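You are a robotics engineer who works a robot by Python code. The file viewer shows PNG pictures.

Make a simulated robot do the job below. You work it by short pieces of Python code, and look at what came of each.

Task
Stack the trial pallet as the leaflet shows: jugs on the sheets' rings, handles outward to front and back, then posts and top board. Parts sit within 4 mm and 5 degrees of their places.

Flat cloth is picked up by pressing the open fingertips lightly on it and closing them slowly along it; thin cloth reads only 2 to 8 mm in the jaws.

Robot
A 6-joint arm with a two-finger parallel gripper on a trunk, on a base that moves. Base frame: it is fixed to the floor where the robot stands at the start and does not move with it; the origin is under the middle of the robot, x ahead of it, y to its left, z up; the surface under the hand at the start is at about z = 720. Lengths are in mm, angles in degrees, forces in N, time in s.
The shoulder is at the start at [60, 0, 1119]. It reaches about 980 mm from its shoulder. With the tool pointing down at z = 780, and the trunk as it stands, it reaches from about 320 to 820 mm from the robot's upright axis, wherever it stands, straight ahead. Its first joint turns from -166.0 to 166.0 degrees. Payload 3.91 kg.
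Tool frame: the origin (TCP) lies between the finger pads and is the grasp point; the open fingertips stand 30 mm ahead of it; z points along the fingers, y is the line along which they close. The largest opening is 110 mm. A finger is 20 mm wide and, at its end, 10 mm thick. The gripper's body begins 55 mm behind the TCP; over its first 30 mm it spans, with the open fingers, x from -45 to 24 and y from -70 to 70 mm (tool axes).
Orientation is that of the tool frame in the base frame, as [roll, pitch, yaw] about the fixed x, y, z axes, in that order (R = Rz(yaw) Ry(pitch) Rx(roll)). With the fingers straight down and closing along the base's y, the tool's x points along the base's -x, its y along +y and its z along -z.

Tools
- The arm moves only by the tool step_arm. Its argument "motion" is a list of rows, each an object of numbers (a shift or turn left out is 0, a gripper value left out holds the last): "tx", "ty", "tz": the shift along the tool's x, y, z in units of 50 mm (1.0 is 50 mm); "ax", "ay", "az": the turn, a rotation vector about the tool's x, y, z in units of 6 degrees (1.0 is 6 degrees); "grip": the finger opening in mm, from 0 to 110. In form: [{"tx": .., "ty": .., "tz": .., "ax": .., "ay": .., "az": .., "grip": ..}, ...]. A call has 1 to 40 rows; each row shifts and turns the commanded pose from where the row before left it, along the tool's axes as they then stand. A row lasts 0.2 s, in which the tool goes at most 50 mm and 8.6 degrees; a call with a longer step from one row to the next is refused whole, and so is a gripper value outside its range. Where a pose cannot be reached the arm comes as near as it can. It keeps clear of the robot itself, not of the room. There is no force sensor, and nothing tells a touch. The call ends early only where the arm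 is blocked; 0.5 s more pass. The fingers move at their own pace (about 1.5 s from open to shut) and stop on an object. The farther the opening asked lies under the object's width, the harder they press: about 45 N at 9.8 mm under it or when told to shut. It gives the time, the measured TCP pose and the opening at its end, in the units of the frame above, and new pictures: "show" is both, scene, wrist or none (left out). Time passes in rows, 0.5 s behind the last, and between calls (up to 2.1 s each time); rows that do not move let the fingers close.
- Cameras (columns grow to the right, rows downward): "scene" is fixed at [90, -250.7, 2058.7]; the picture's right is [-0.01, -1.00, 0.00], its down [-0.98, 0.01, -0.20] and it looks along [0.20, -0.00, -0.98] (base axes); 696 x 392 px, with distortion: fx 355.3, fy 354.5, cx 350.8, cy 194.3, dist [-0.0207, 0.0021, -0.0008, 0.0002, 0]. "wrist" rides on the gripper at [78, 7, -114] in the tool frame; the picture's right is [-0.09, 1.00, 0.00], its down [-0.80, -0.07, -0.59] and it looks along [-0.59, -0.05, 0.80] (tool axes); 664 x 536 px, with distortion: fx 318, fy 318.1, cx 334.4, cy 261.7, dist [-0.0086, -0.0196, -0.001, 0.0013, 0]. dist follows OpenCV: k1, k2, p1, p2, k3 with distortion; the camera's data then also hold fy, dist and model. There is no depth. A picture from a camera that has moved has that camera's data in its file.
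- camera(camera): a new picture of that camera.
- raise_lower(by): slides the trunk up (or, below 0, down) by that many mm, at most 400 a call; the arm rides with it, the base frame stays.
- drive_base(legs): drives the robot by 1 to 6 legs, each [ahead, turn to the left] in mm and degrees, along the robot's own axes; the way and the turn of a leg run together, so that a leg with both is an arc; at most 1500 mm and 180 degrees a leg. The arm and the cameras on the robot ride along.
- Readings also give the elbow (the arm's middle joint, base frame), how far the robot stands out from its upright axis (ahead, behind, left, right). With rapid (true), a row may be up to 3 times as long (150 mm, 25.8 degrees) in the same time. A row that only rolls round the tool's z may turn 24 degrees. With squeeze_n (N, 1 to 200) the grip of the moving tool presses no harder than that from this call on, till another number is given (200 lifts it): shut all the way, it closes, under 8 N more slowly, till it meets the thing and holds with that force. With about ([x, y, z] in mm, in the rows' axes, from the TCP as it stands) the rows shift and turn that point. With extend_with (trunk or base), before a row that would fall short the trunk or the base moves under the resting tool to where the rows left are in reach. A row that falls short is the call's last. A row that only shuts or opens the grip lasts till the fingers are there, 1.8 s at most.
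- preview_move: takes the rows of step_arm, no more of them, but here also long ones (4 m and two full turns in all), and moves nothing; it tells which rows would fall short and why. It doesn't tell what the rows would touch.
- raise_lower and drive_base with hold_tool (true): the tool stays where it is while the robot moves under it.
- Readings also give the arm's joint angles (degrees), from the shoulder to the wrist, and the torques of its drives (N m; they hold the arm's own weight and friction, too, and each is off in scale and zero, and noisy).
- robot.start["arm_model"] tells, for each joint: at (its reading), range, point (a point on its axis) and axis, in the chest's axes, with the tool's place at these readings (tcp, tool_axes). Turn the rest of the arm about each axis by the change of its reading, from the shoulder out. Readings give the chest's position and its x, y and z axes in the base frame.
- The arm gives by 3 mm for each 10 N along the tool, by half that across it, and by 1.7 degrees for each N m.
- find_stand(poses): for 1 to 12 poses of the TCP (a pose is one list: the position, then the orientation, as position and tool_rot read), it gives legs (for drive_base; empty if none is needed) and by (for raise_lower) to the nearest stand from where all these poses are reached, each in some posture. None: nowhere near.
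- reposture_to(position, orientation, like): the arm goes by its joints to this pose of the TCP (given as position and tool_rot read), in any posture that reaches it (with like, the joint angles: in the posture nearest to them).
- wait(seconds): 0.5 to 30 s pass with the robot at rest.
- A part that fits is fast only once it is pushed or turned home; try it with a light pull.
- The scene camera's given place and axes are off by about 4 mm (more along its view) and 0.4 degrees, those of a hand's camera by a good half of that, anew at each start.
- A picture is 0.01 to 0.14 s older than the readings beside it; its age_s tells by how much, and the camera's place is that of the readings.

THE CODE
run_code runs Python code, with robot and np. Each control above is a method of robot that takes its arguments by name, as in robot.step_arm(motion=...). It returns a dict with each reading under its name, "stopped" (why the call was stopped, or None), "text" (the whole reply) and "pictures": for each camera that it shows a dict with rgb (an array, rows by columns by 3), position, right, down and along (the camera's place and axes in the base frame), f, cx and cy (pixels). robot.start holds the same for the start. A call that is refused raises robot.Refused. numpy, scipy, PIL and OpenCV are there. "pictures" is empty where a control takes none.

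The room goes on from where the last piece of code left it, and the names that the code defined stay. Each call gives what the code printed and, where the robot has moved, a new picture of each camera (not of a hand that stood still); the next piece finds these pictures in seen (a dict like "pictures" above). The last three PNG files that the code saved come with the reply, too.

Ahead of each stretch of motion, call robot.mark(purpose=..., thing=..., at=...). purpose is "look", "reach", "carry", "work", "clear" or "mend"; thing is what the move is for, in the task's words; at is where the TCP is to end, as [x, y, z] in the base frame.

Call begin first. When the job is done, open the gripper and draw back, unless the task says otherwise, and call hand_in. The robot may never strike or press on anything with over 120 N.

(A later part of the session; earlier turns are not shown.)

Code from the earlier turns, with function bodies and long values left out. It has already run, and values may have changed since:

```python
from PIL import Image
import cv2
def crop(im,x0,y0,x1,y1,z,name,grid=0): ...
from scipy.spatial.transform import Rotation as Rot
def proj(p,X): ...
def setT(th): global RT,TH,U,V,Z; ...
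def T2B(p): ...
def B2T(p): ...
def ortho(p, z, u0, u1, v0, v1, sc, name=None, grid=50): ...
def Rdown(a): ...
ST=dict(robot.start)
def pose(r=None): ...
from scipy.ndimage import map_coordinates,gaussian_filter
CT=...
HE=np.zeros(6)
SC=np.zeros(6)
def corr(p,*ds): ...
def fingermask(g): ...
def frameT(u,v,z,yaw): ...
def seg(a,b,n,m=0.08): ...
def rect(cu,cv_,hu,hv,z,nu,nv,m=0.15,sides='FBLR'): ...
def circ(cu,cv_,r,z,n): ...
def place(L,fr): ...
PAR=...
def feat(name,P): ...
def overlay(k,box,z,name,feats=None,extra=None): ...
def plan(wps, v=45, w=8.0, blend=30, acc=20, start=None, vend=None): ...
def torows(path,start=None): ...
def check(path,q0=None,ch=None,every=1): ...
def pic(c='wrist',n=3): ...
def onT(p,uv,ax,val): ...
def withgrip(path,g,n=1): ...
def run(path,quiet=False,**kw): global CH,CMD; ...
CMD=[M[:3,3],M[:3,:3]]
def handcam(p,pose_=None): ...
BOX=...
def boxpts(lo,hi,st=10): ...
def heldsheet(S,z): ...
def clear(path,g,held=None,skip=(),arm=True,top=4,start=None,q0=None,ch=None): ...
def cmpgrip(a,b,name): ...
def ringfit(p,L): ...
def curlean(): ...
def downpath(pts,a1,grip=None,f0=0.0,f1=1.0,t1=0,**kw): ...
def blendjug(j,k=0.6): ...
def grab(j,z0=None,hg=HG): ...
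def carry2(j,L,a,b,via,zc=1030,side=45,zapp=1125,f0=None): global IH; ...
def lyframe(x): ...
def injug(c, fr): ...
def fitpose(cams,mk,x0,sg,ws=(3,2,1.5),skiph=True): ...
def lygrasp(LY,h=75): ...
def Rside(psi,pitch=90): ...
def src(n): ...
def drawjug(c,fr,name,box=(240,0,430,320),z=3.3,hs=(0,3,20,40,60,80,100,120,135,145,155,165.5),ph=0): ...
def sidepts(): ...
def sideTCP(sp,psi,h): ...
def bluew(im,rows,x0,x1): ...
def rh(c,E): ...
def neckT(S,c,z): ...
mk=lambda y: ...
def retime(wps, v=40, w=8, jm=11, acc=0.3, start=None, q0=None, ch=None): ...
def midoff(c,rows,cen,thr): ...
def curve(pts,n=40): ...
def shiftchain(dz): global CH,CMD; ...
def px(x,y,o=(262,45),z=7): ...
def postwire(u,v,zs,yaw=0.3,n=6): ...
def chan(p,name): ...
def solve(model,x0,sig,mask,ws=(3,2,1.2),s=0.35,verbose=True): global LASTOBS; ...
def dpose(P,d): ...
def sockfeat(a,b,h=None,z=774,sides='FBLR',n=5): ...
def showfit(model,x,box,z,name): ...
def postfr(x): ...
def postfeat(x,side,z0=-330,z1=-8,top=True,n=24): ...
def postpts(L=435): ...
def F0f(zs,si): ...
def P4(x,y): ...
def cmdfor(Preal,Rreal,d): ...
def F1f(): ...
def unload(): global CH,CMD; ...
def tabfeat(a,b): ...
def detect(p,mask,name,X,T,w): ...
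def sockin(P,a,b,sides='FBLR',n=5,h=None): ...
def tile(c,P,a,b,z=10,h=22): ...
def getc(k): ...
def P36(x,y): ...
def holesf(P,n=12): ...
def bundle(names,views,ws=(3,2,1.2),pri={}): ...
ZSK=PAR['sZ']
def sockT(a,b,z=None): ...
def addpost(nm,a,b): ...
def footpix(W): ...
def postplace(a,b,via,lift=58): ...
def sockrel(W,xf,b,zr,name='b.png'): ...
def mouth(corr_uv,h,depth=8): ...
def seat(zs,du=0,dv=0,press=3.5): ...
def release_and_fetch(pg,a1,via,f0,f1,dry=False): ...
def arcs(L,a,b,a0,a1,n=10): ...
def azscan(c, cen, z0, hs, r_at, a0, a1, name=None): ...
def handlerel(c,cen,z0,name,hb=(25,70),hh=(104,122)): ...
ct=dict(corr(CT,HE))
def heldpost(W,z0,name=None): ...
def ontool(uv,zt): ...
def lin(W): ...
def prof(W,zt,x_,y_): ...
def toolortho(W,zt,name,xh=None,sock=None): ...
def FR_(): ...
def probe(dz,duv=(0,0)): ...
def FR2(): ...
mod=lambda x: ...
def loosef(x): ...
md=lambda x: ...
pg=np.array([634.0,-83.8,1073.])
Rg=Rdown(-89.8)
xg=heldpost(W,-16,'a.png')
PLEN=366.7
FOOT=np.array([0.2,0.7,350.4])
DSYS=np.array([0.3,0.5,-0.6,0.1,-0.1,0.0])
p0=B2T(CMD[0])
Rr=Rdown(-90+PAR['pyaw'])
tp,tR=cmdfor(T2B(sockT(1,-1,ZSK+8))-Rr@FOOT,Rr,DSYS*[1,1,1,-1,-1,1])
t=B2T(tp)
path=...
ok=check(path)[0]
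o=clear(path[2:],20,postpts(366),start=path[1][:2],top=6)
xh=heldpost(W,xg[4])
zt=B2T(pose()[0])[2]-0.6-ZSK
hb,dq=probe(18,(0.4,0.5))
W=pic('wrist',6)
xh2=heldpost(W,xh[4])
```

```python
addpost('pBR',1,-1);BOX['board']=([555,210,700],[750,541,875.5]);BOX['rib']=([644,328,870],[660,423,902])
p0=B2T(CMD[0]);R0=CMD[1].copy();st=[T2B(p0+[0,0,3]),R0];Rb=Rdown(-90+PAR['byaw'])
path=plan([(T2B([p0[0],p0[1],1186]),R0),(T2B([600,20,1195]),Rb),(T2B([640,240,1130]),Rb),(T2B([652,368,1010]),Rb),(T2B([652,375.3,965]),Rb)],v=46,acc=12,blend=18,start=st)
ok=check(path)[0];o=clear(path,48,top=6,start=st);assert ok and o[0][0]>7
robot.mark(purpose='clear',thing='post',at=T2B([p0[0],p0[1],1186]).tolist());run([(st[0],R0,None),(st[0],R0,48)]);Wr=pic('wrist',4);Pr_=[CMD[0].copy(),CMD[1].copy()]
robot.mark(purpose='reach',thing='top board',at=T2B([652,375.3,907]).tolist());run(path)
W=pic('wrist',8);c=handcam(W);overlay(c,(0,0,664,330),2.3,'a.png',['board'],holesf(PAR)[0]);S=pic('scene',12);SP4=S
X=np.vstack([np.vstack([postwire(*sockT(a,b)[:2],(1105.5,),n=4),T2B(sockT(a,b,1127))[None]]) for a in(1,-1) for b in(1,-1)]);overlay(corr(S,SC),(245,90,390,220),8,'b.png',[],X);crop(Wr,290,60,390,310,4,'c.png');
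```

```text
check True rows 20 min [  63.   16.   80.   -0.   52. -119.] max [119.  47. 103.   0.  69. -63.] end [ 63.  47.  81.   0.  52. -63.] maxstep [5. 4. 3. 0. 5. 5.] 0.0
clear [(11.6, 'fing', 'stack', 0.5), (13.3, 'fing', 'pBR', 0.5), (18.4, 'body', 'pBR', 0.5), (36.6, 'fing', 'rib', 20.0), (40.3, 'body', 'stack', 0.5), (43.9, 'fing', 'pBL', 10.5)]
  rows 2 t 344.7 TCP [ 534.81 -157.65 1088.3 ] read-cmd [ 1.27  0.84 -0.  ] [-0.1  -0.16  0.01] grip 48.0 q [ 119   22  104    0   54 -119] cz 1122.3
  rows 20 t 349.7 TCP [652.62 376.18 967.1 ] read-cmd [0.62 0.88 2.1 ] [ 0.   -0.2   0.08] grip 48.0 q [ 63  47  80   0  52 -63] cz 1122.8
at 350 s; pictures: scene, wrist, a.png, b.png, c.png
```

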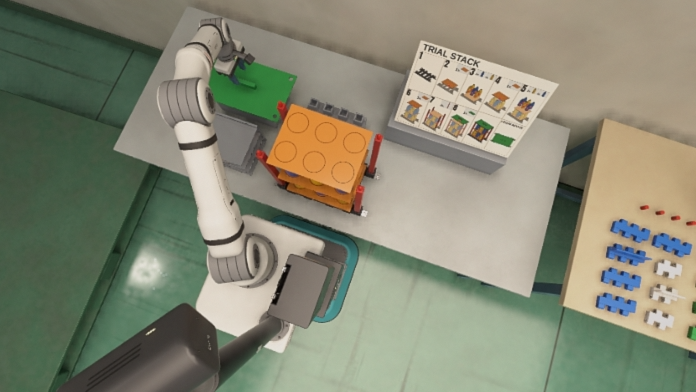

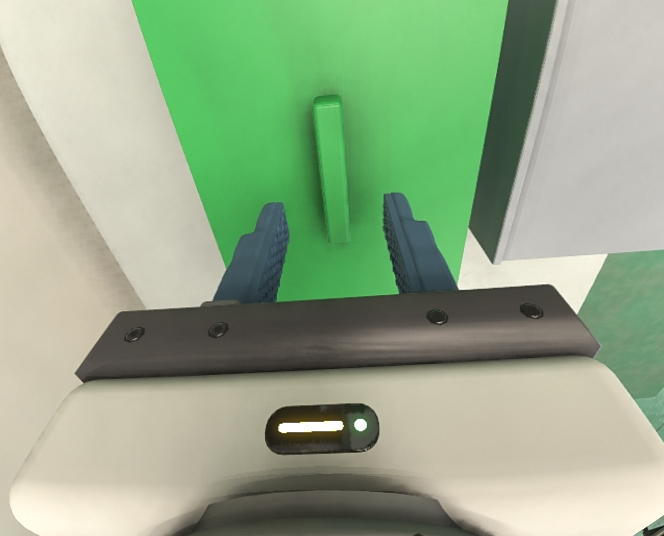

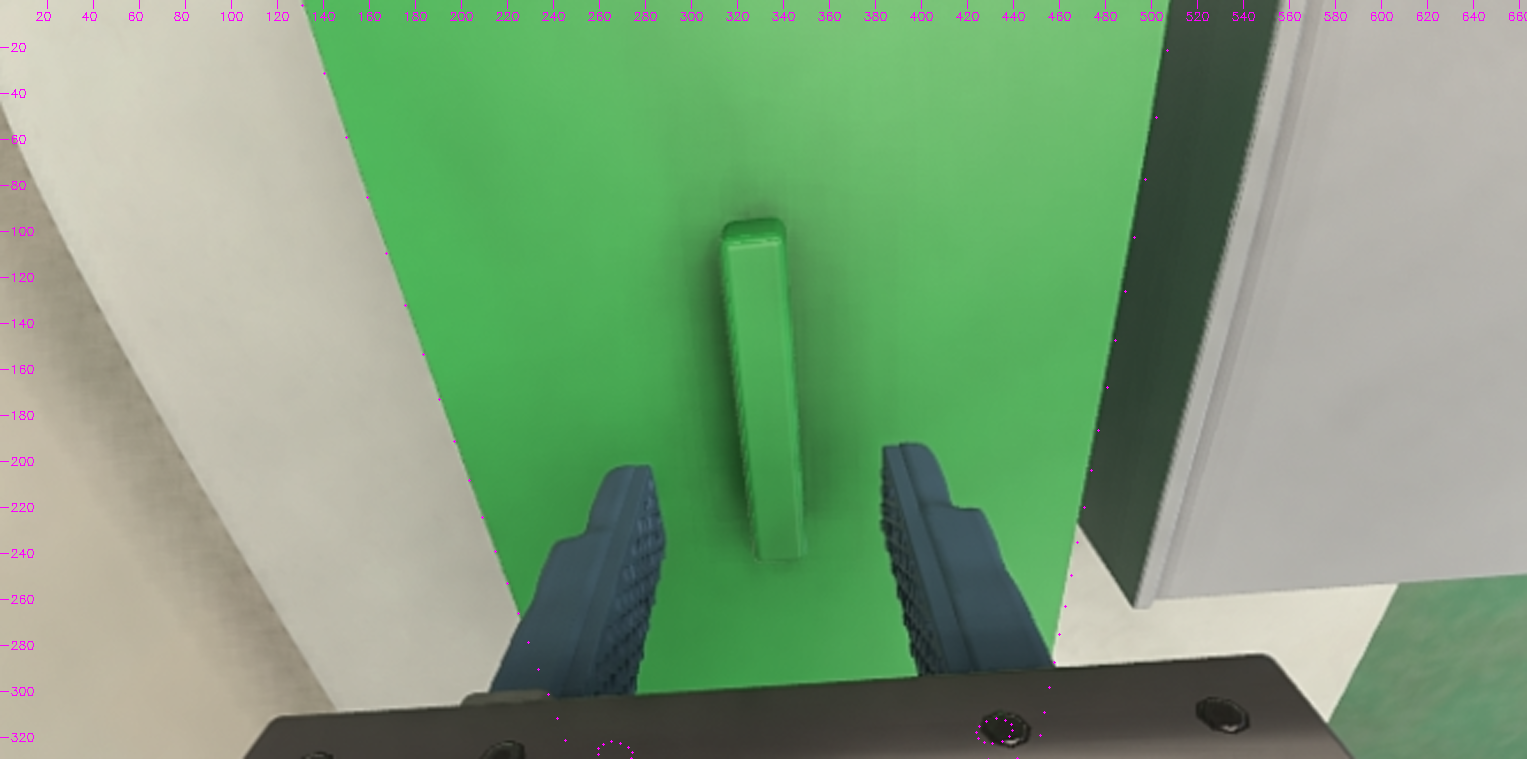

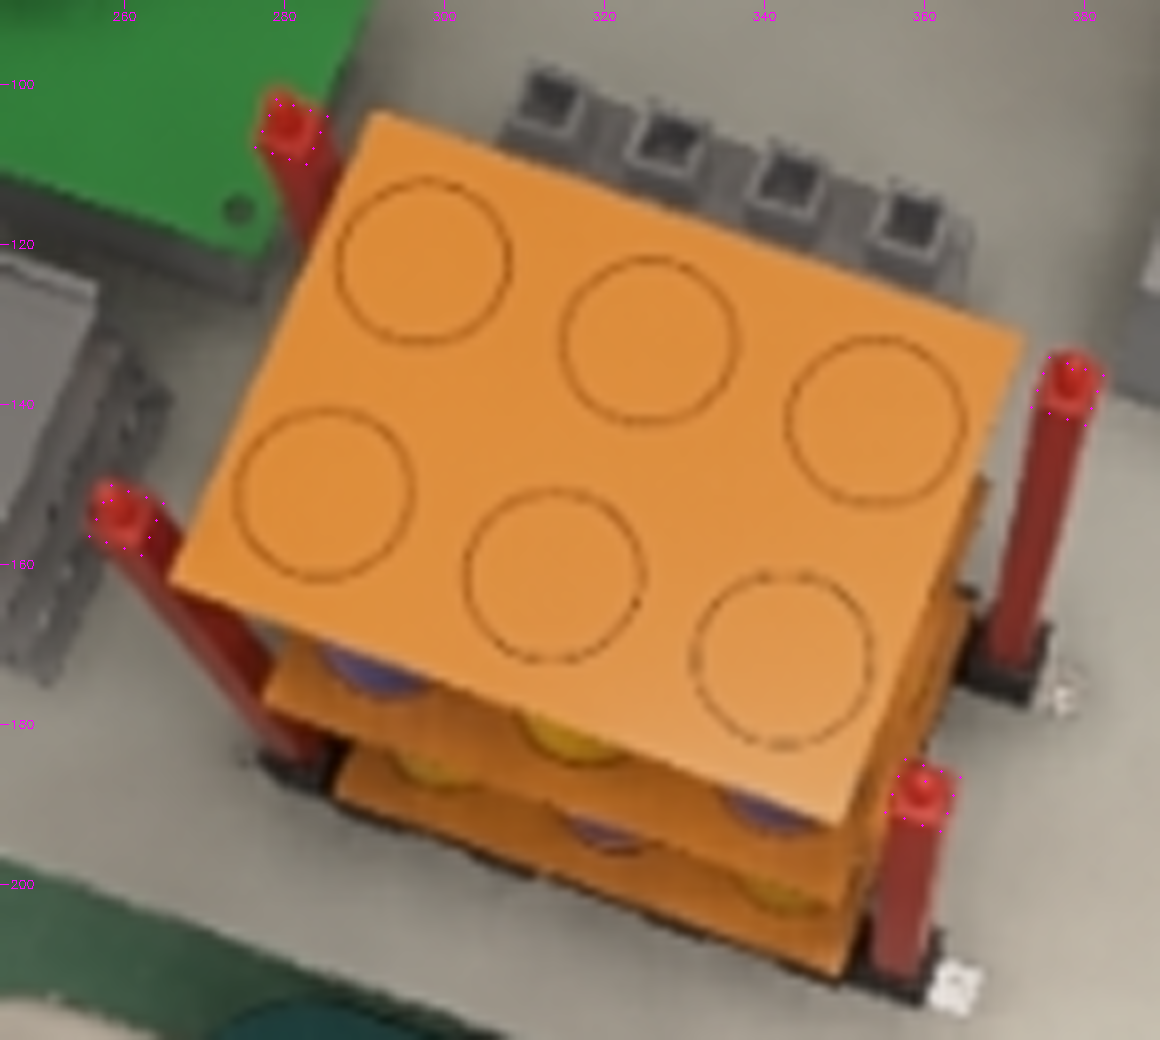

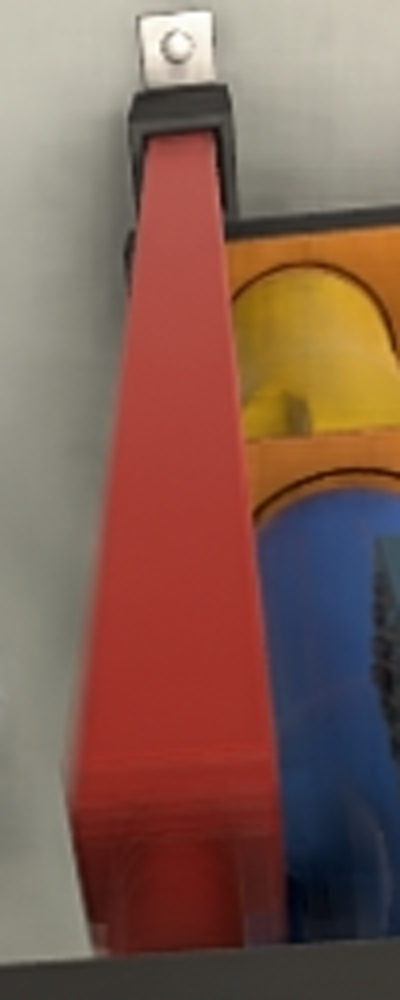

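```python
cs=corr(SP4,SC);heldsheet(SP4,1106.4)
def postsil(x,cs):
    # outline of an upright post's top as the scene camera sees it: hull of shoulder square, pin and shaft
    O=B2T(cs['position']);F=[];cor=np.array([[10,10],[10,-10],[-10,-10],[-10,10.]])@Rot.from_euler('z',x[2],degrees=True).as_matrix()[:2,:2].T+x[:2]
    dv=cor-O[:2];az=np.arctan2(dv[:,1],dv[:,0]);i0,i1=az.argmin(),az.argmax()
    for i in(i0,i1):F.append(('red',)+tuple(T2B(a) for a in seg(np.r_[cor[i],x[3]],np.r_[cor[i],1103],14,0.0)))
    for i in range(4):
        a,b_=cor[i],cor[(i+1)%4];mid=(a+b_)/2;out=mid-x[:2]
        F.append(('red' if out@(mid-O[:2])>0 else 'lum',)+tuple(T2B(q) for q in seg(np.r_[a,1105.5],np.r_[b_,1105.5],5,0.15)))
    return F
def render_post(cs,cen,box,z=8):
    x0,y0,x1,y1=box;img=np.zeros(((y1-y0)*z,(x1-x0)*z),np.uint8)
    def hull(P):cv2.fillConvexPoly(img,cv2.convexHull((((proj(cs,T2B(P))-[x0,y0]+.5)*z-.5)*16).round().astype(np.int32)),255,cv2.LINE_8,4)
    hull(np.array([[cen[0]+a*10,cen[1]+b*10,zz] for a in(1,-1) for b in(1,-1) for zz in(900,1105.5)]))
    hull(np.vstack([circ(cen[0],cen[1],r,zz,16)[0][0] for r,zz in((6,1105.5),(6,1122.5),(2.8,1127.5))]))
    return gaussian_filter(cv2.resize(img,(x1-x0,y1-y0),interpolation=cv2.INTER_AREA).astype(float)/255,0.7)
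PT_={};ims=[]
im=SP4['rgb'].astype(float);red=np.clip(((im[...,0]-im[...,1])/(im[...,0]+im[...,1]+1)-0.02)/0.50,0,1);orange=((im[...,1]-im[...,2])>25)&(im[...,0]>im[...,1]);green=(im[...,1]>im[...,0]+10)
for a in(1,-1):
    for b in(1,-1):
        s_=sockT(a,b);uv=proj(cs,T2B([s_[0],s_[1],1105.5])[None])[0].round().astype(int);box=(uv[0]-9,uv[1]-9,uv[0]+10,uv[1]+10);sl=(slice(box[1],box[3]),slice(box[0],box[2]))
        ok=~cv2.dilate(orange[sl].astype(np.uint8),np.ones((3,3),np.uint8)).astype(bool);R_=(im[...,0]-im[...,1])[sl];R_=np.where(green[sl],np.maximum(R_,0),R_);Rn=np.clip(R_/70,0,1)
        best=min((((render_post(cs,s_[:2]+[du,dv],box)-Rn)**2)[ok].sum(),du,dv) for du in np.arange(-4,4.01,0.4) for dv in np.arange(-4,4.01,0.4))
        PT_[a,b]=np.array(best[1:]);print(a,b,'top - socket',np.round(best[1:],1),round(best[0],1))
print('mean',np.mean(list(PT_.values()),0))
def ribf(x):
    fr=frameT(x[0],x[1],x[2],x[3]);hw,hl,h=x[4:7]
    return c,[('grn',)+place(rect(0,0,PAR['bhu'],PAR['bhv'],0,16,60,0.04,'FB'),fr),('lum',)+place([seg([s_*hw,-hl+4,h],[s_*hw,hl-4,h],20,0) for s_ in(1,-1)],fr),('lum',)+place([seg([-hw+2,s_*hl,h],[hw-2,s_*hl,h],6,0) for s_ in(1,-1)]+[seg([-hw+2,-hl,0],[hw-2,-hl,0],6,0)],fr)]
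print(onT(c,np.array([[327,94.5]]),2,874.5),[onT(c,np.array([[313.5,104],[340.5,102.5],[327.5,243],[349.5,241.5]]),2,z)[:,:2].round(1).tolist() for z in (895,900,905)])
crop(W,295,85,370,255,6,'a.png',10);
```

```text
hdu=453.12(0.26) hdv=-12.30(0.25) hdyaw=-0.46(0.17)
[('tmp', 'ringhd', 144, 0.06)]
1 1 top - socket [2.4 1.2] 0.1
1 -1 top - socket [4.  0.4] 3.8
-1 1 top - socket [3.2 4. ] 1.9
-1 -1 top - socket [ 2.8 -0.4] 1.6
mean [3.1 1.3]
[[652.71 329.78 874.5 ]] [[[659.6, 330.5], [645.2, 331.0], [660.5, 419.3], [645.1, 419.3]], [[659.2, 329.6], [645.2, 330.1], [660.0, 416.0], [645.1, 416.0]], [[658.8, 328.7], [645.2, 329.2], [659.6, 412.7], [645.1, 412.7]]]
at 350 s; pictures: a.png
```

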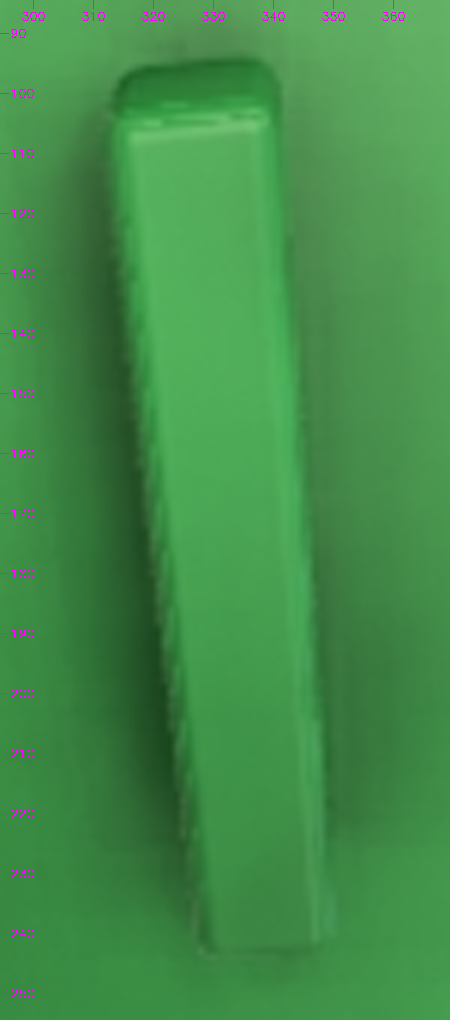

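```python
ts=[]
for a in(1,-1):
    row=[]
    for b in(1,-1):
        s_=sockT(a,b);u0,u1,v0,v1=s_[0]-30,s_[0]+30,s_[1]-35,s_[1]+35;k=10;o=ortho(cs,1106,u0,u1,v0,v1,k).copy();o=(np.clip(o/230.,0,1)**0.8*255).astype(np.uint8)
        Pp=lambda u,v:(int((v1-v)*k),int((u1-u)*k))
        cv2.rectangle(o,Pp(s_[0]+10,s_[1]+10),Pp(s_[0]-10,s_[1]-10),(0,255,255),1)
        for X in B2T(feat('edgehd',PAR)[0]):cv2.circle(o,Pp(X[0],X[1]),2,(0,0,255),-1)
        tp_=onT(cs,proj(cs,T2B([s_[0],s_[1],1127.5])[None]),2,1106)[0];cv2.circle(o,Pp(*tp_[:2]),28,(255,255,0),1)
        row.append(o)
    ts.append(np.hstack(row))
Image.fromarray(np.vstack(ts)).save('a.png')
```

```text
at 350 s; pictures: a.png
```

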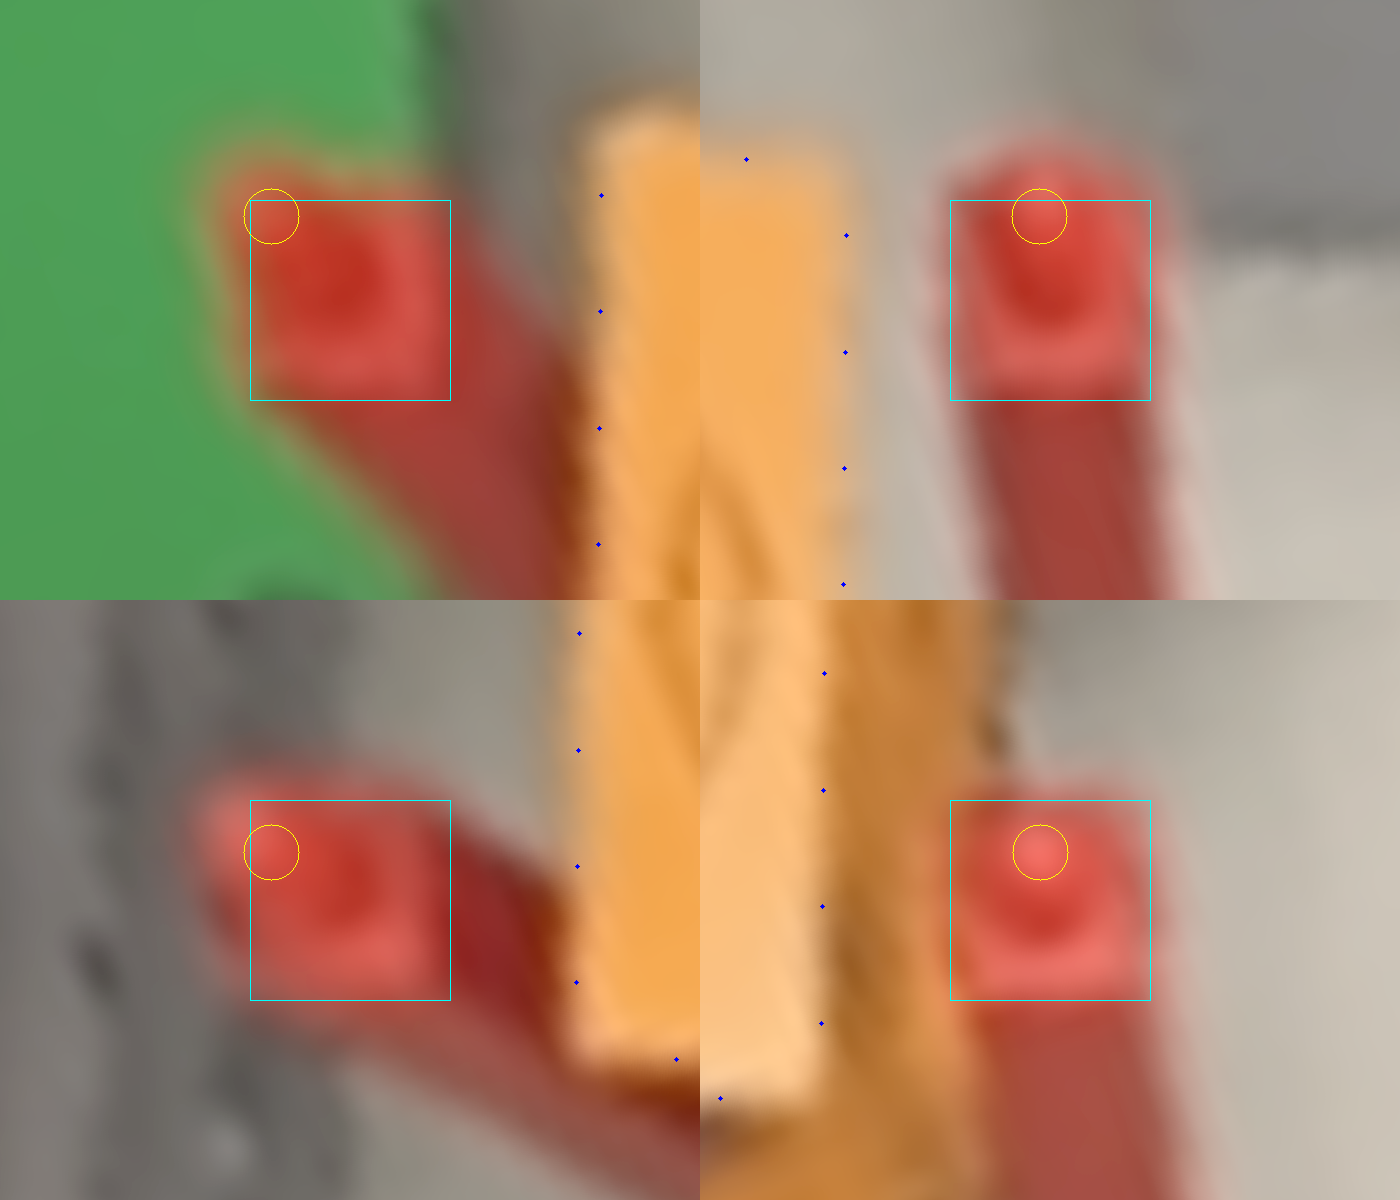

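```python
pg=np.array([652.5,374.9,907.2]);Rb=Rdown(-90+0.25)
path=plan([(T2B(pg+[0,0,25]),Rb,34),(T2B(pg),Rb,34)],v=22,acc=9,blend=5);assert check(path)[0];clear(path,34)
robot.mark(purpose='reach',thing='top board',at=T2B(pg).tolist())
run(withgrip(path,0),squeeze_n=200);W=pic('wrist',8);WB0=W;PB0=[CMD[0].copy(),CMD[1].copy()];c=handcam(W);print(ST['joint torques'])
overlay(c,(0,0,664,330),2.3,'a.png',['board']);SB0=pic('scene',8)
```

```text
check True rows 5 min [ 63.  48.  81.  -0.  47. -63.] max [ 63.  52.  81.   0.  52. -63.] end [ 63.  52.  81.  -0.  47. -63.] maxstep [0. 2. 0. 0. 2. 0.] 0.0
clear [(1.7, 'fing', 'board', 5.0), (8.5, 'fing', 'rib', 3.0), (60.2, 'body', 'rib', 5.0), (86.7, 'body', 'board', 5.0)]
  rows 6 t 352.2 TCP [652.44 374.94 907.8 ] read-cmd [-0.06  0.04  0.6 ] [ 0.   -0.3   0.15] grip 15.4 q [ 63  52  81   0  47 -63] cz 1122.8
[0.17, -25.1, 0.22, -7.18, 0.04, 0.05, -0.14]
at 352 s; pictures: scene, wrist, a.png
```

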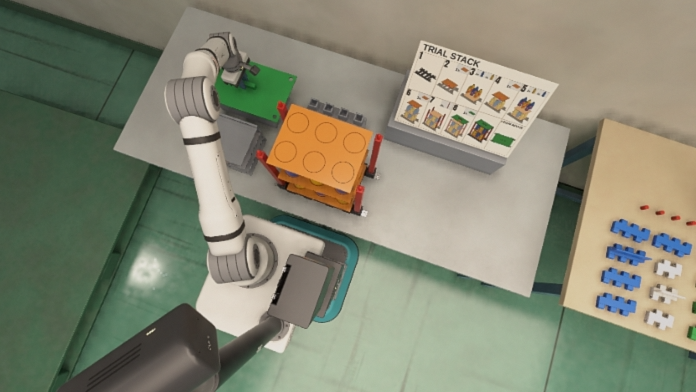

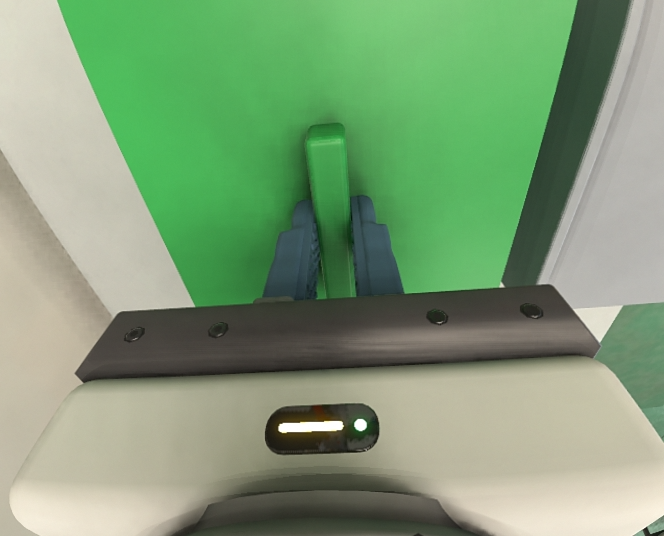

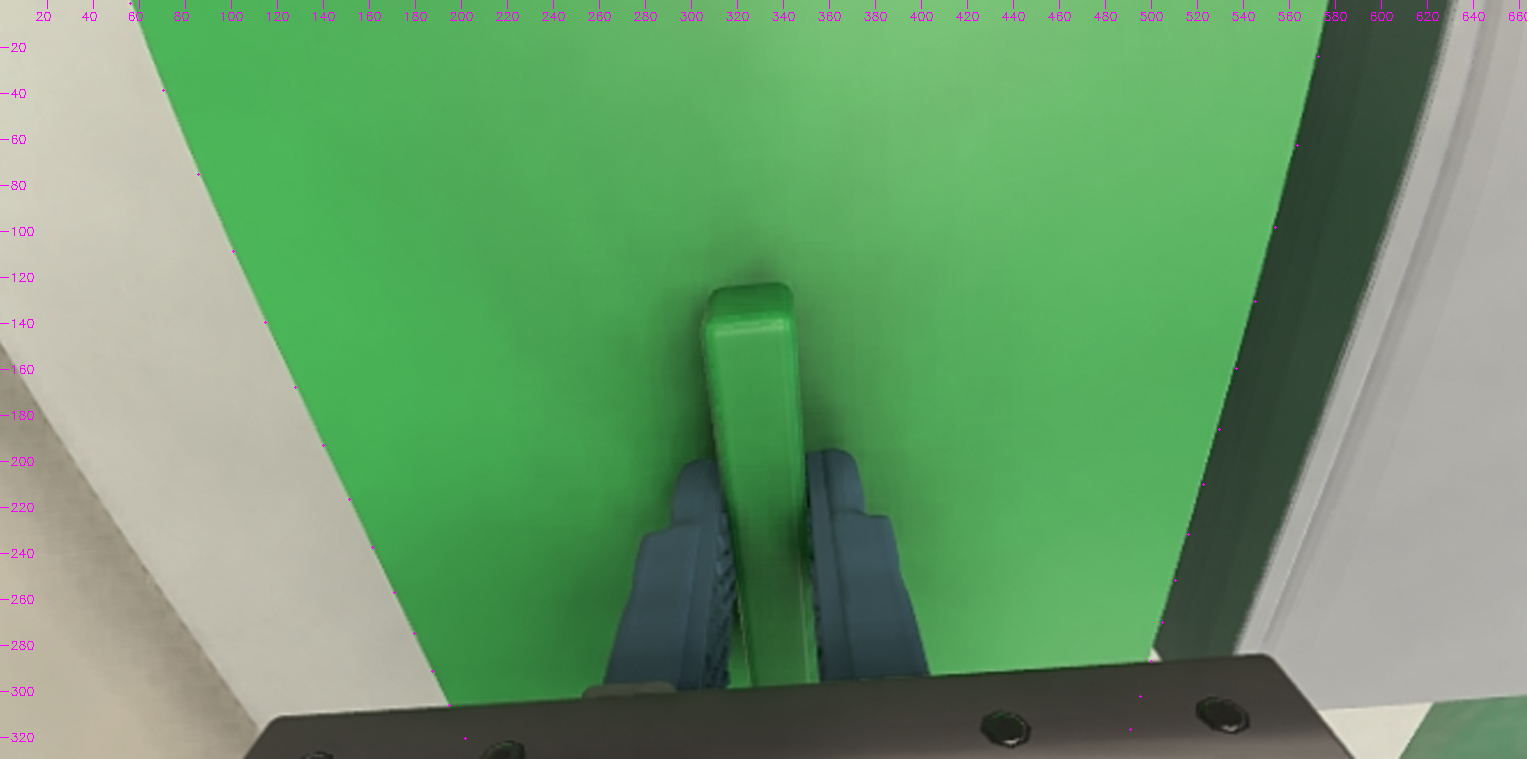

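```python
def heldboard(W):
    ct=dict(corr(CT,HE));ct['rgb']=W['rgb']
    def md(x): # x,y,z of the top face's centre in the tool frame, turns about x,y,z
        fr=(np.array(x[:3]),Rot.from_rotvec(np.radians(x[3:6])).as_matrix())
        return ct,[('grn',)+place([seg([80,s_*96.6,0],[-45,s_*96.6,0],40,0) for s_ in(1,-1)],fr),('lum',)+place([seg([45,-5,0],[45,5,0],6,0)],fr)]
    return solve(md,[0,0,33,0,0,0],[3,2,3,0.5,1,1],fingermask(16),ws=(5,3,1.5)),md
xb0,md=heldboard(W);print('board centre',B2T(CMD[0]+CMD[1]@xb0[:3]))
def boardscene(S,x0,mask=None,sides='FBLR',holes=((1,-1),(-1,-1),(1,1),(-1,1)),name='a.png',box=None,zs=0.3):
    cs=corr(S,SC)
    def md(x):
        fr=frameT(*x[:4]);F=[('grn',)+place(rect(0,0,PAR['bhu'],165.0,0,24,40,0.04,s_),fr) for s_ in sides]
        return cs,F+[('holes',)+place(circ(a*77.9,b*147.9,7.27,0,12),fr) for a,b in holes]
    x=solve(md,x0,[5,5,zs,2],mask,ws=(2.5,1.5,1));
    if box:showfit(md,x,box,7,name)
    return x
mk_=np.zeros((392,696),np.uint8);cv2.fillPoly(mk_,[np.array([[160,20],[262,20],[262,80],[235,100],[235,135],[160,135]],np.int32),np.array([[274,97],[290,97],[290,125],[274,125]],np.int32)],1)
boardscene(SB0,[652,375,874.5,0.3],mk_,'FBR',((1,-1),(-1,-1)),box=(190,40,310,135))
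BP=boxpts([-165,-96.6,32],[165,96.6,39],12);BOX.pop('rib');BOX['board']=([570,220,700],[740,530,868])
p0=B2T(CMD[0]);R0=CMD[1].copy();Rt=Rdown(-90+PAR['pyaw']);tg=np.array([454.2-(B2T(Rt@xb0[:3]))[0],-11.0-(B2T(Rt@xb0[:3]))[1],1173.0]);print(tg)
path=plan([(T2B(p0+[0,0,45]),R0),(T2B([625,372,1090]),R0),(T2B([600,355,1190]),Rt),(T2B([540,200,1200]),Rt),(T2B([tg[0]+3,tg[1]+6,1196]),Rt),(T2B(tg),Rt)],v=32,acc=7,blend=18)
ok=check(path)[0];o=clear(path,16,BP,top=8,skip=('board',));print(robot.preview_move(motion=torows(path))['text'][:100])
```

```text
x [-1.2   0.43 33.03 -0.04  0.03  0.06] sd [0.11 0.53 0.09 0.48 0.09 0.06] [('grn', 80, 0.0), ('lum', 6, 0.06)]
board centre [652.08 376.17 874.39]
x [650.85 374.73 874.48   0.42] sd [0.72 0.58 0.3  0.35] [('grn', 19, 0.13), ('grn', 16, 0.12), ('grn', 11, 0.0), ('holes', 12, 0.12), ('holes', 5, 0.01)]
[ 454.64  -12.2  1173.  ]
check True rows 27 min [  62.   -1.   80.   -0.   47. -105.] max [105.  52. 119.   0.  73. -62.] end [ 105.   -0.  119.    0.   61. -105.] maxstep [4. 3. 5. 0. 3. 4.] 0.0
clear [(5.0, 'held', 'pBL', 27.0), (5.0, 'held', 'pBR', 27.0), (5.0, 'held', 'pFL', 27.0), (5.0, 'held', 'pFR', 27.0), (25.5, 'held', 'shelf', 0.5), (27.0, 'held', 'stack', 27.0), (36.0, 'fing', 'stack', 27.0), (39.5, 'fing', 'pBL', 19.5)]
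every row is in reach
at 352 s; pictures: scene, wrist, a.png
```

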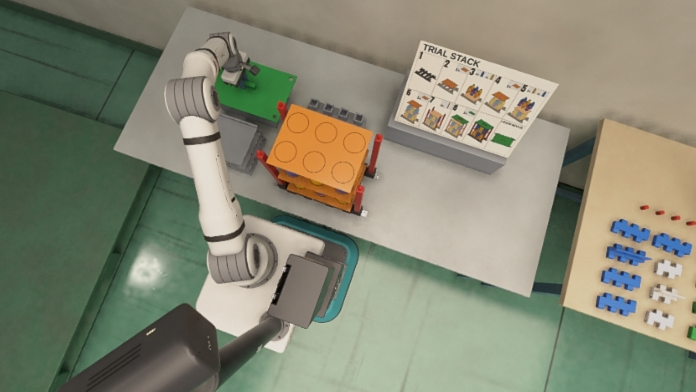

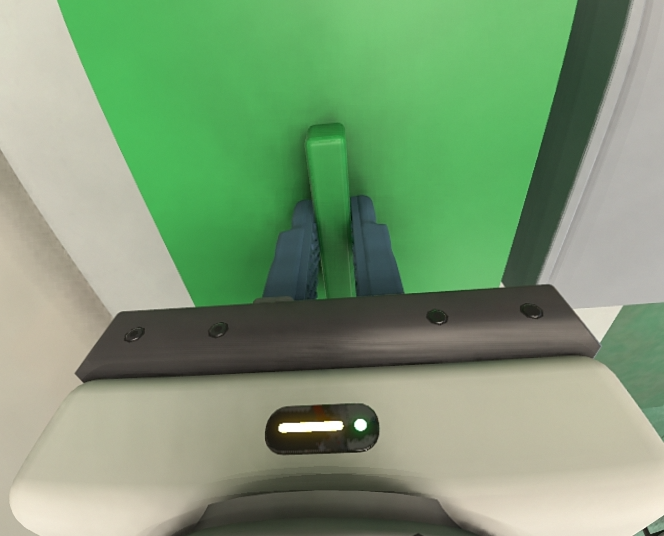

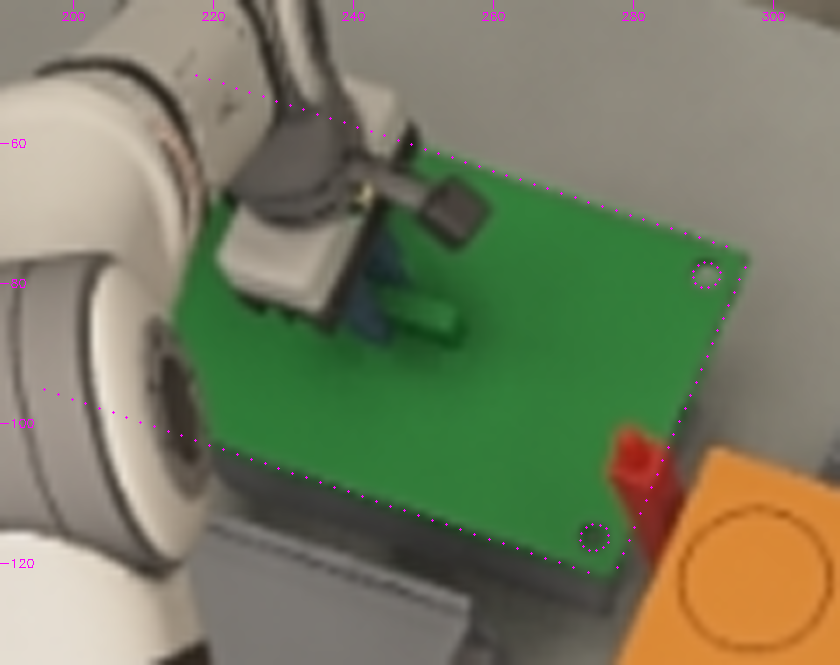

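```python
tg[1]+=0.6
path=plan([(T2B(p0+[0,0,45]),R0),(T2B([625,372,1090]),R0),(T2B([600,355,1190]),Rt),(T2B([540,200,1200]),Rt),(T2B([tg[0]+3,tg[1]+6,1196]),Rt),(T2B(tg+[0,0,1]),Rt)],v=32,acc=7,blend=18)
robot.mark(purpose='carry',thing='top board',at=T2B([tg[0],tg[1],1145]).tolist())
run(path);W=pic('wrist',8);print(ST['joint torques']);assert ST['grip_width']>12
xb,md=heldboard(W);print('board centre by the arm',B2T(CMD[0]+CMD[1]@xb[:3]),B2T(pose()[0]+pose()[1]@xb[:3]))
S=pic('scene',10);SB1=S;zb=B2T(pose()[0])[2]-0.6-xb[2];fr=frameT(454.5,-10.6,zb,0.39)
X=np.vstack([place(rect(0,0,96.6,165,0,24,40,0.02),fr)[0]]+[place(circ(a*77.9,b*147.9,7.27,0,12),fr)[0] for a in(1,-1) for b in(1,-1)])
overlay(corr(S,SC),(240,85,400,220),8,'a.png',[],X)
```

```text
rows 27 t 358.0 TCP [ 456.05  -12.45 1173.9 ] read-cmd [ 1.41 -0.85 -0.1 ] [0.2  0.3  0.01] grip 15.3 q [ 105    0  118    0   62 -105] cz 1122.8
[-0.01, -10.94, 0.19, -9.58, -0.02, 0.0, -0.06]
x [-1.21  0.37 33.02 -0.03  0.06  0.06] sd [0.11 0.53 0.09 0.48 0.09 0.06] [('grn', 80, 0.01), ('lum', 6, 0.06)]
board centre by the arm [ 454.56  -10.59 1141.05] [ 455.49  -11.14 1140.89]
at 358 s; pictures: scene, wrist, a.png
```

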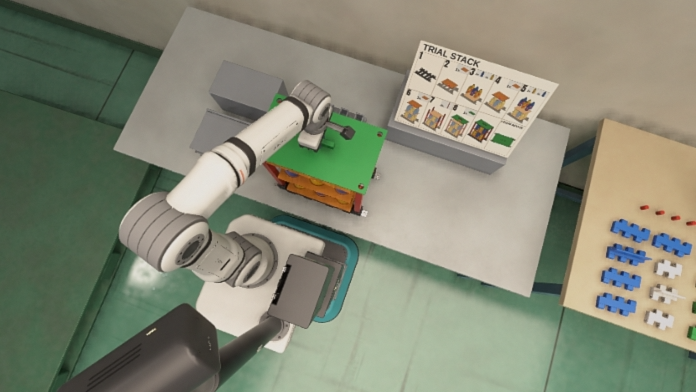

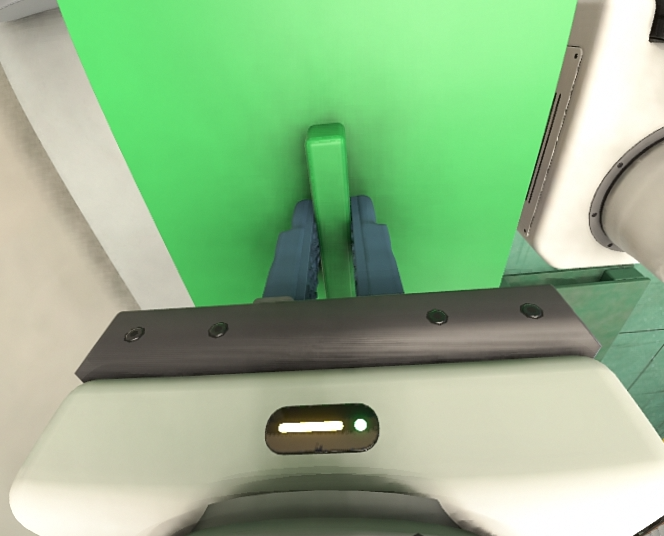

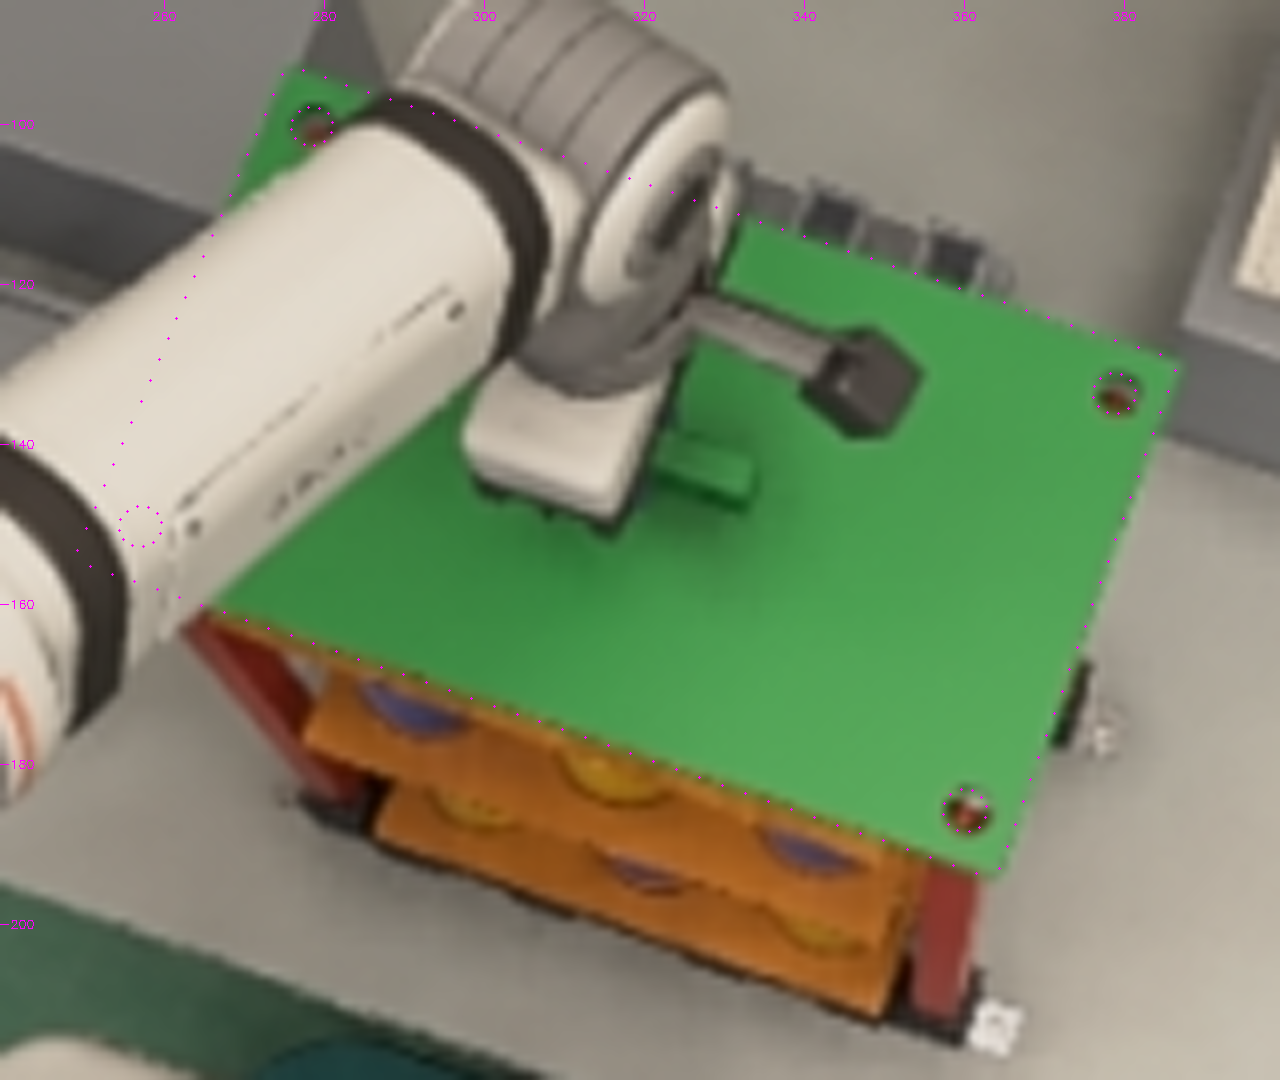

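```python
mk_=np.zeros((392,696),np.uint8);cv2.fillPoly(mk_,[np.array([[235,135],[268,109],[283,98],[286,80],[335,80],[335,112],[300,140],[268,163],[235,190]],np.int32)],1)
xs_=boardscene(SB1,[454.5,-10.6,zb,0.39],mk_,'FBRL',((1,-1),(-1,-1),(1,1)),box=(245,85,400,205),zs=1.0)
print('posts centre in the same camera frame: (454.8, -10.2), yaw 0.3')
```

```text
x [ 454.81  -11.84 1140.06    0.37] sd [0.34 0.29 0.87 0.13] [('grn', 33, 0.11), ('grn', 20, 0.14), ('grn', 24, 0.06), ('grn', 6, 0.25), ('holes', 12, 0.37), ('holes', 9, 0.37), ('holes', 6, 0.69)]
posts centre in the same camera frame: (454.8, -10.2), yaw 0.3
at 358 s; pictures: a.png
```

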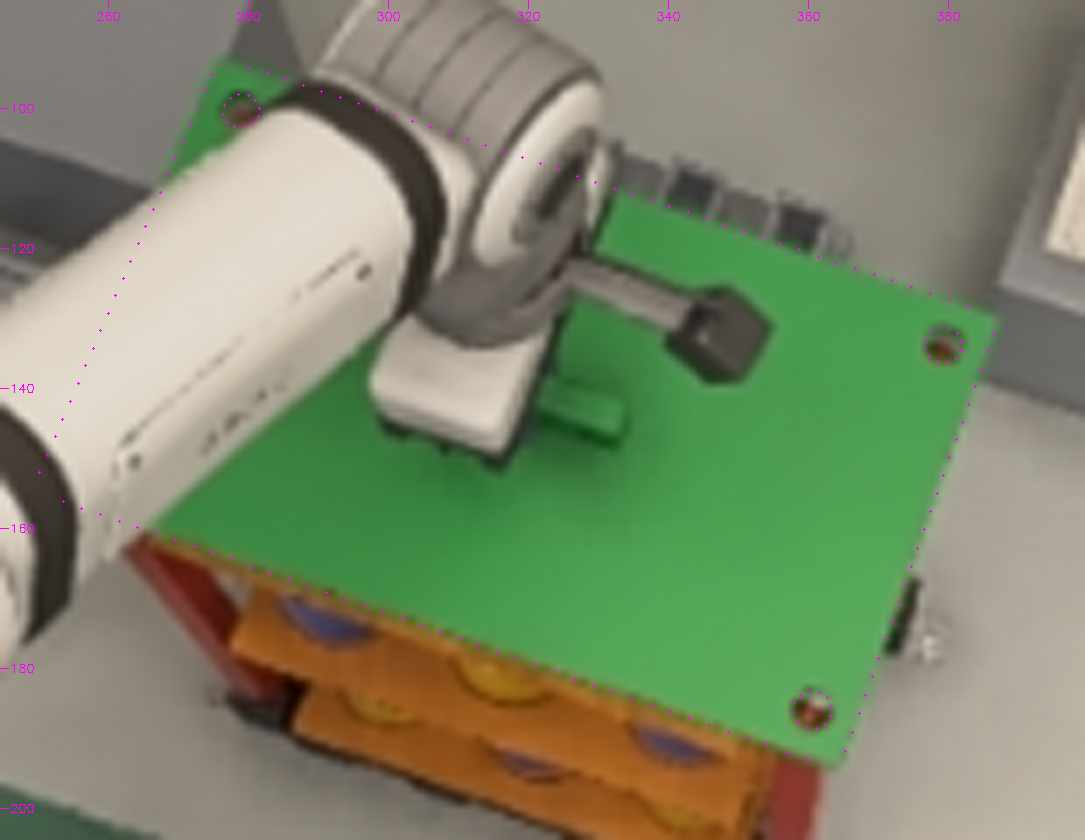

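```python
tq0=np.array(ST['joint torques']);p1=CMD[0]+T2B([-0.2,1.2,0]);R1=CMD[1].copy()
path=plan([(p1-Z*3,R1),(p1-Z*19,R1)],v=6,acc=4,blend=1);run(path);print(np.array(ST['joint torques'])-tq0)
W=pic('wrist',6);xb,md=heldboard(W);S=pic('scene',10);zb=B2T(pose()[0])[2]-0.6-xb[2]
xs_=boardscene(S,[454.5,-10.6,zb,0.39],mk_,'FBRL',((1,-1),(-1,-1),(1,1)),box=(245,85,400,205),zs=1.0)
```

```text
rows 5 t 359.2 TCP [ 455.19  -10.43 1155.4 ] read-cmd [0.41 0.19 0.33] [0.17 0.24 0.01] grip 15.3 q [ 105    1  120    0   59 -105] cz 1122.8
[ 0.02  0.01  0.03  0.76  0.01 -0.1  -0.03]
x [-1.21  0.36 33.04 -0.03  0.06  0.05] sd [0.11 0.53 0.09 0.48 0.09 0.06] [('grn', 80, 0.0), ('lum', 6, 0.06)]
x [ 454.8   -10.82 1121.77    0.36] sd [0.35 0.3  0.88 0.14] [('grn', 34, 0.12), ('grn', 20, 0.13), ('grn', 24, 0.12), ('grn', 4, 0.26), ('holes', 12, 0.37), ('holes', 12, 0.5), ('holes', 2, 0.25)]
at 359 s; pictures: scene, wrist, a.png
```

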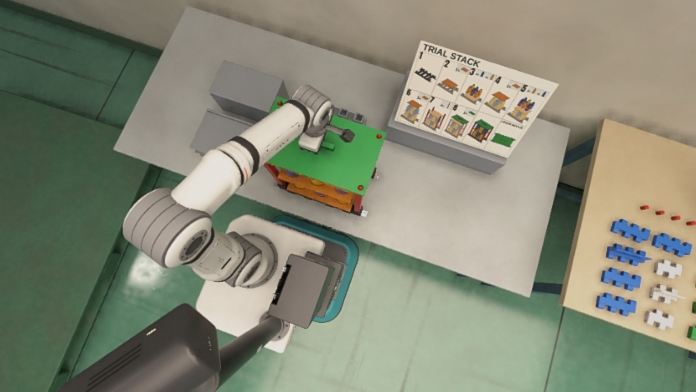

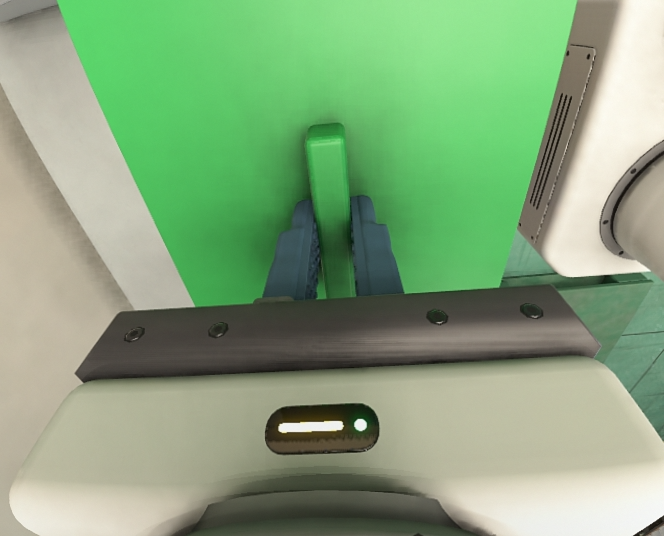

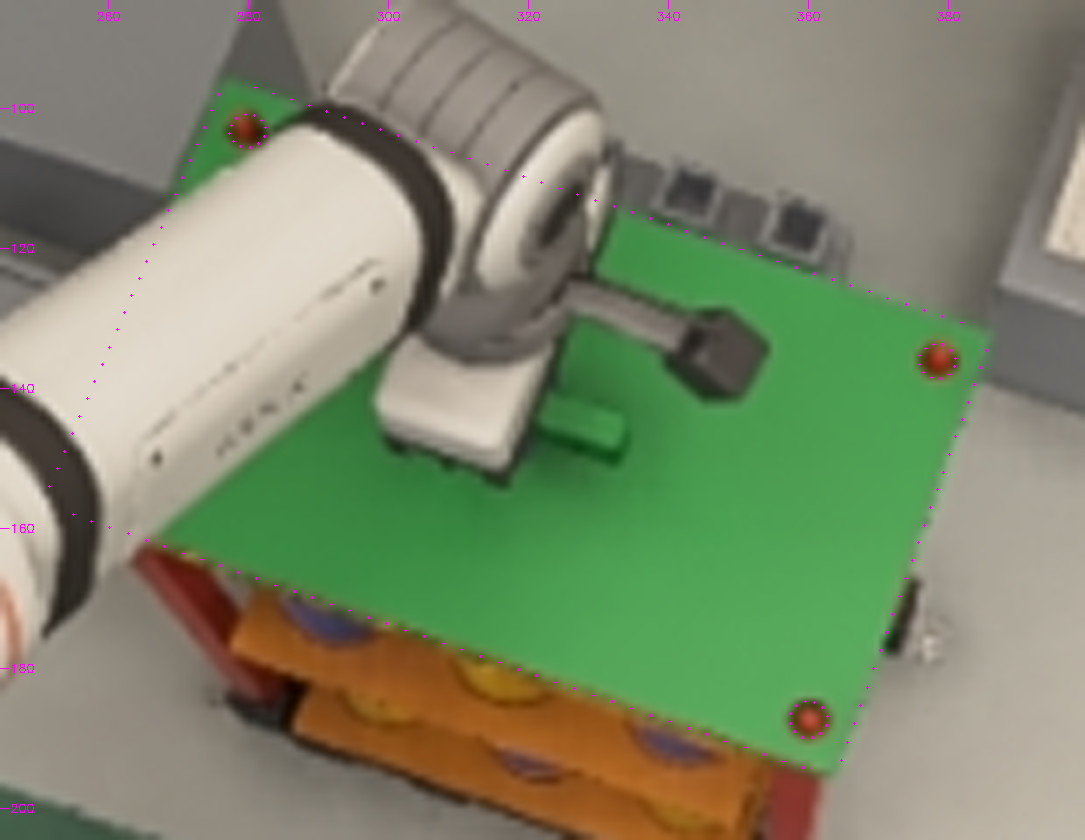

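```python
tq0=np.array(ST['joint torques']);z0=B2T(pose()[0])[2]
path=plan([(CMD[0]+T2B([-0.2,0.1,-12]),CMD[1])],v=4,acc=3);run(path);print('went',z0-B2T(pose()[0])[2],np.array(ST['joint torques'])-tq0)
W=pic('wrist',6);xb,md=heldboard(W);S=pic('scene',10);zb=B2T(pose()[0])[2]-0.6-xb[2];print('board top',zb)
xs_=boardscene(S,[454.5,-10.6,zb,0.39],mk_,'FBRL',((1,-1),(-1,-1),(1,1)),box=(245,85,400,205),zs=1.0)
```

```text
rows 5 t 360.4 TCP [ 454.46   -9.31 1146.7 ] read-cmd [-0.27  1.19  3.54] [-0.05 -0.21  0.11] grip 15.3 q [ 105    2  121    0   57 -105] cz 1122.6
went 8.700000000000045 [-0.18  4.71  0.    4.3   0.05  0.25 -0.01]
x [-1.22  0.3  33.03 -0.02  0.04  0.05] sd [0.11 0.53 0.09 0.48 0.09 0.06] [('grn', 80, 0.01), ('lum', 6, 0.12)]
board top 1113.0717858021642
x [ 455.32  -10.41 1113.34    0.43] sd [0.36 0.31 0.92 0.15] [('grn', 34, 0.11), ('grn', 21, 0.1), ('grn', 24, 0.11), ('grn', 3, 0.65), ('holes', 12, 0.53), ('holes', 12, 0.48)]
at 360 s; pictures: scene, wrist, a.png
```

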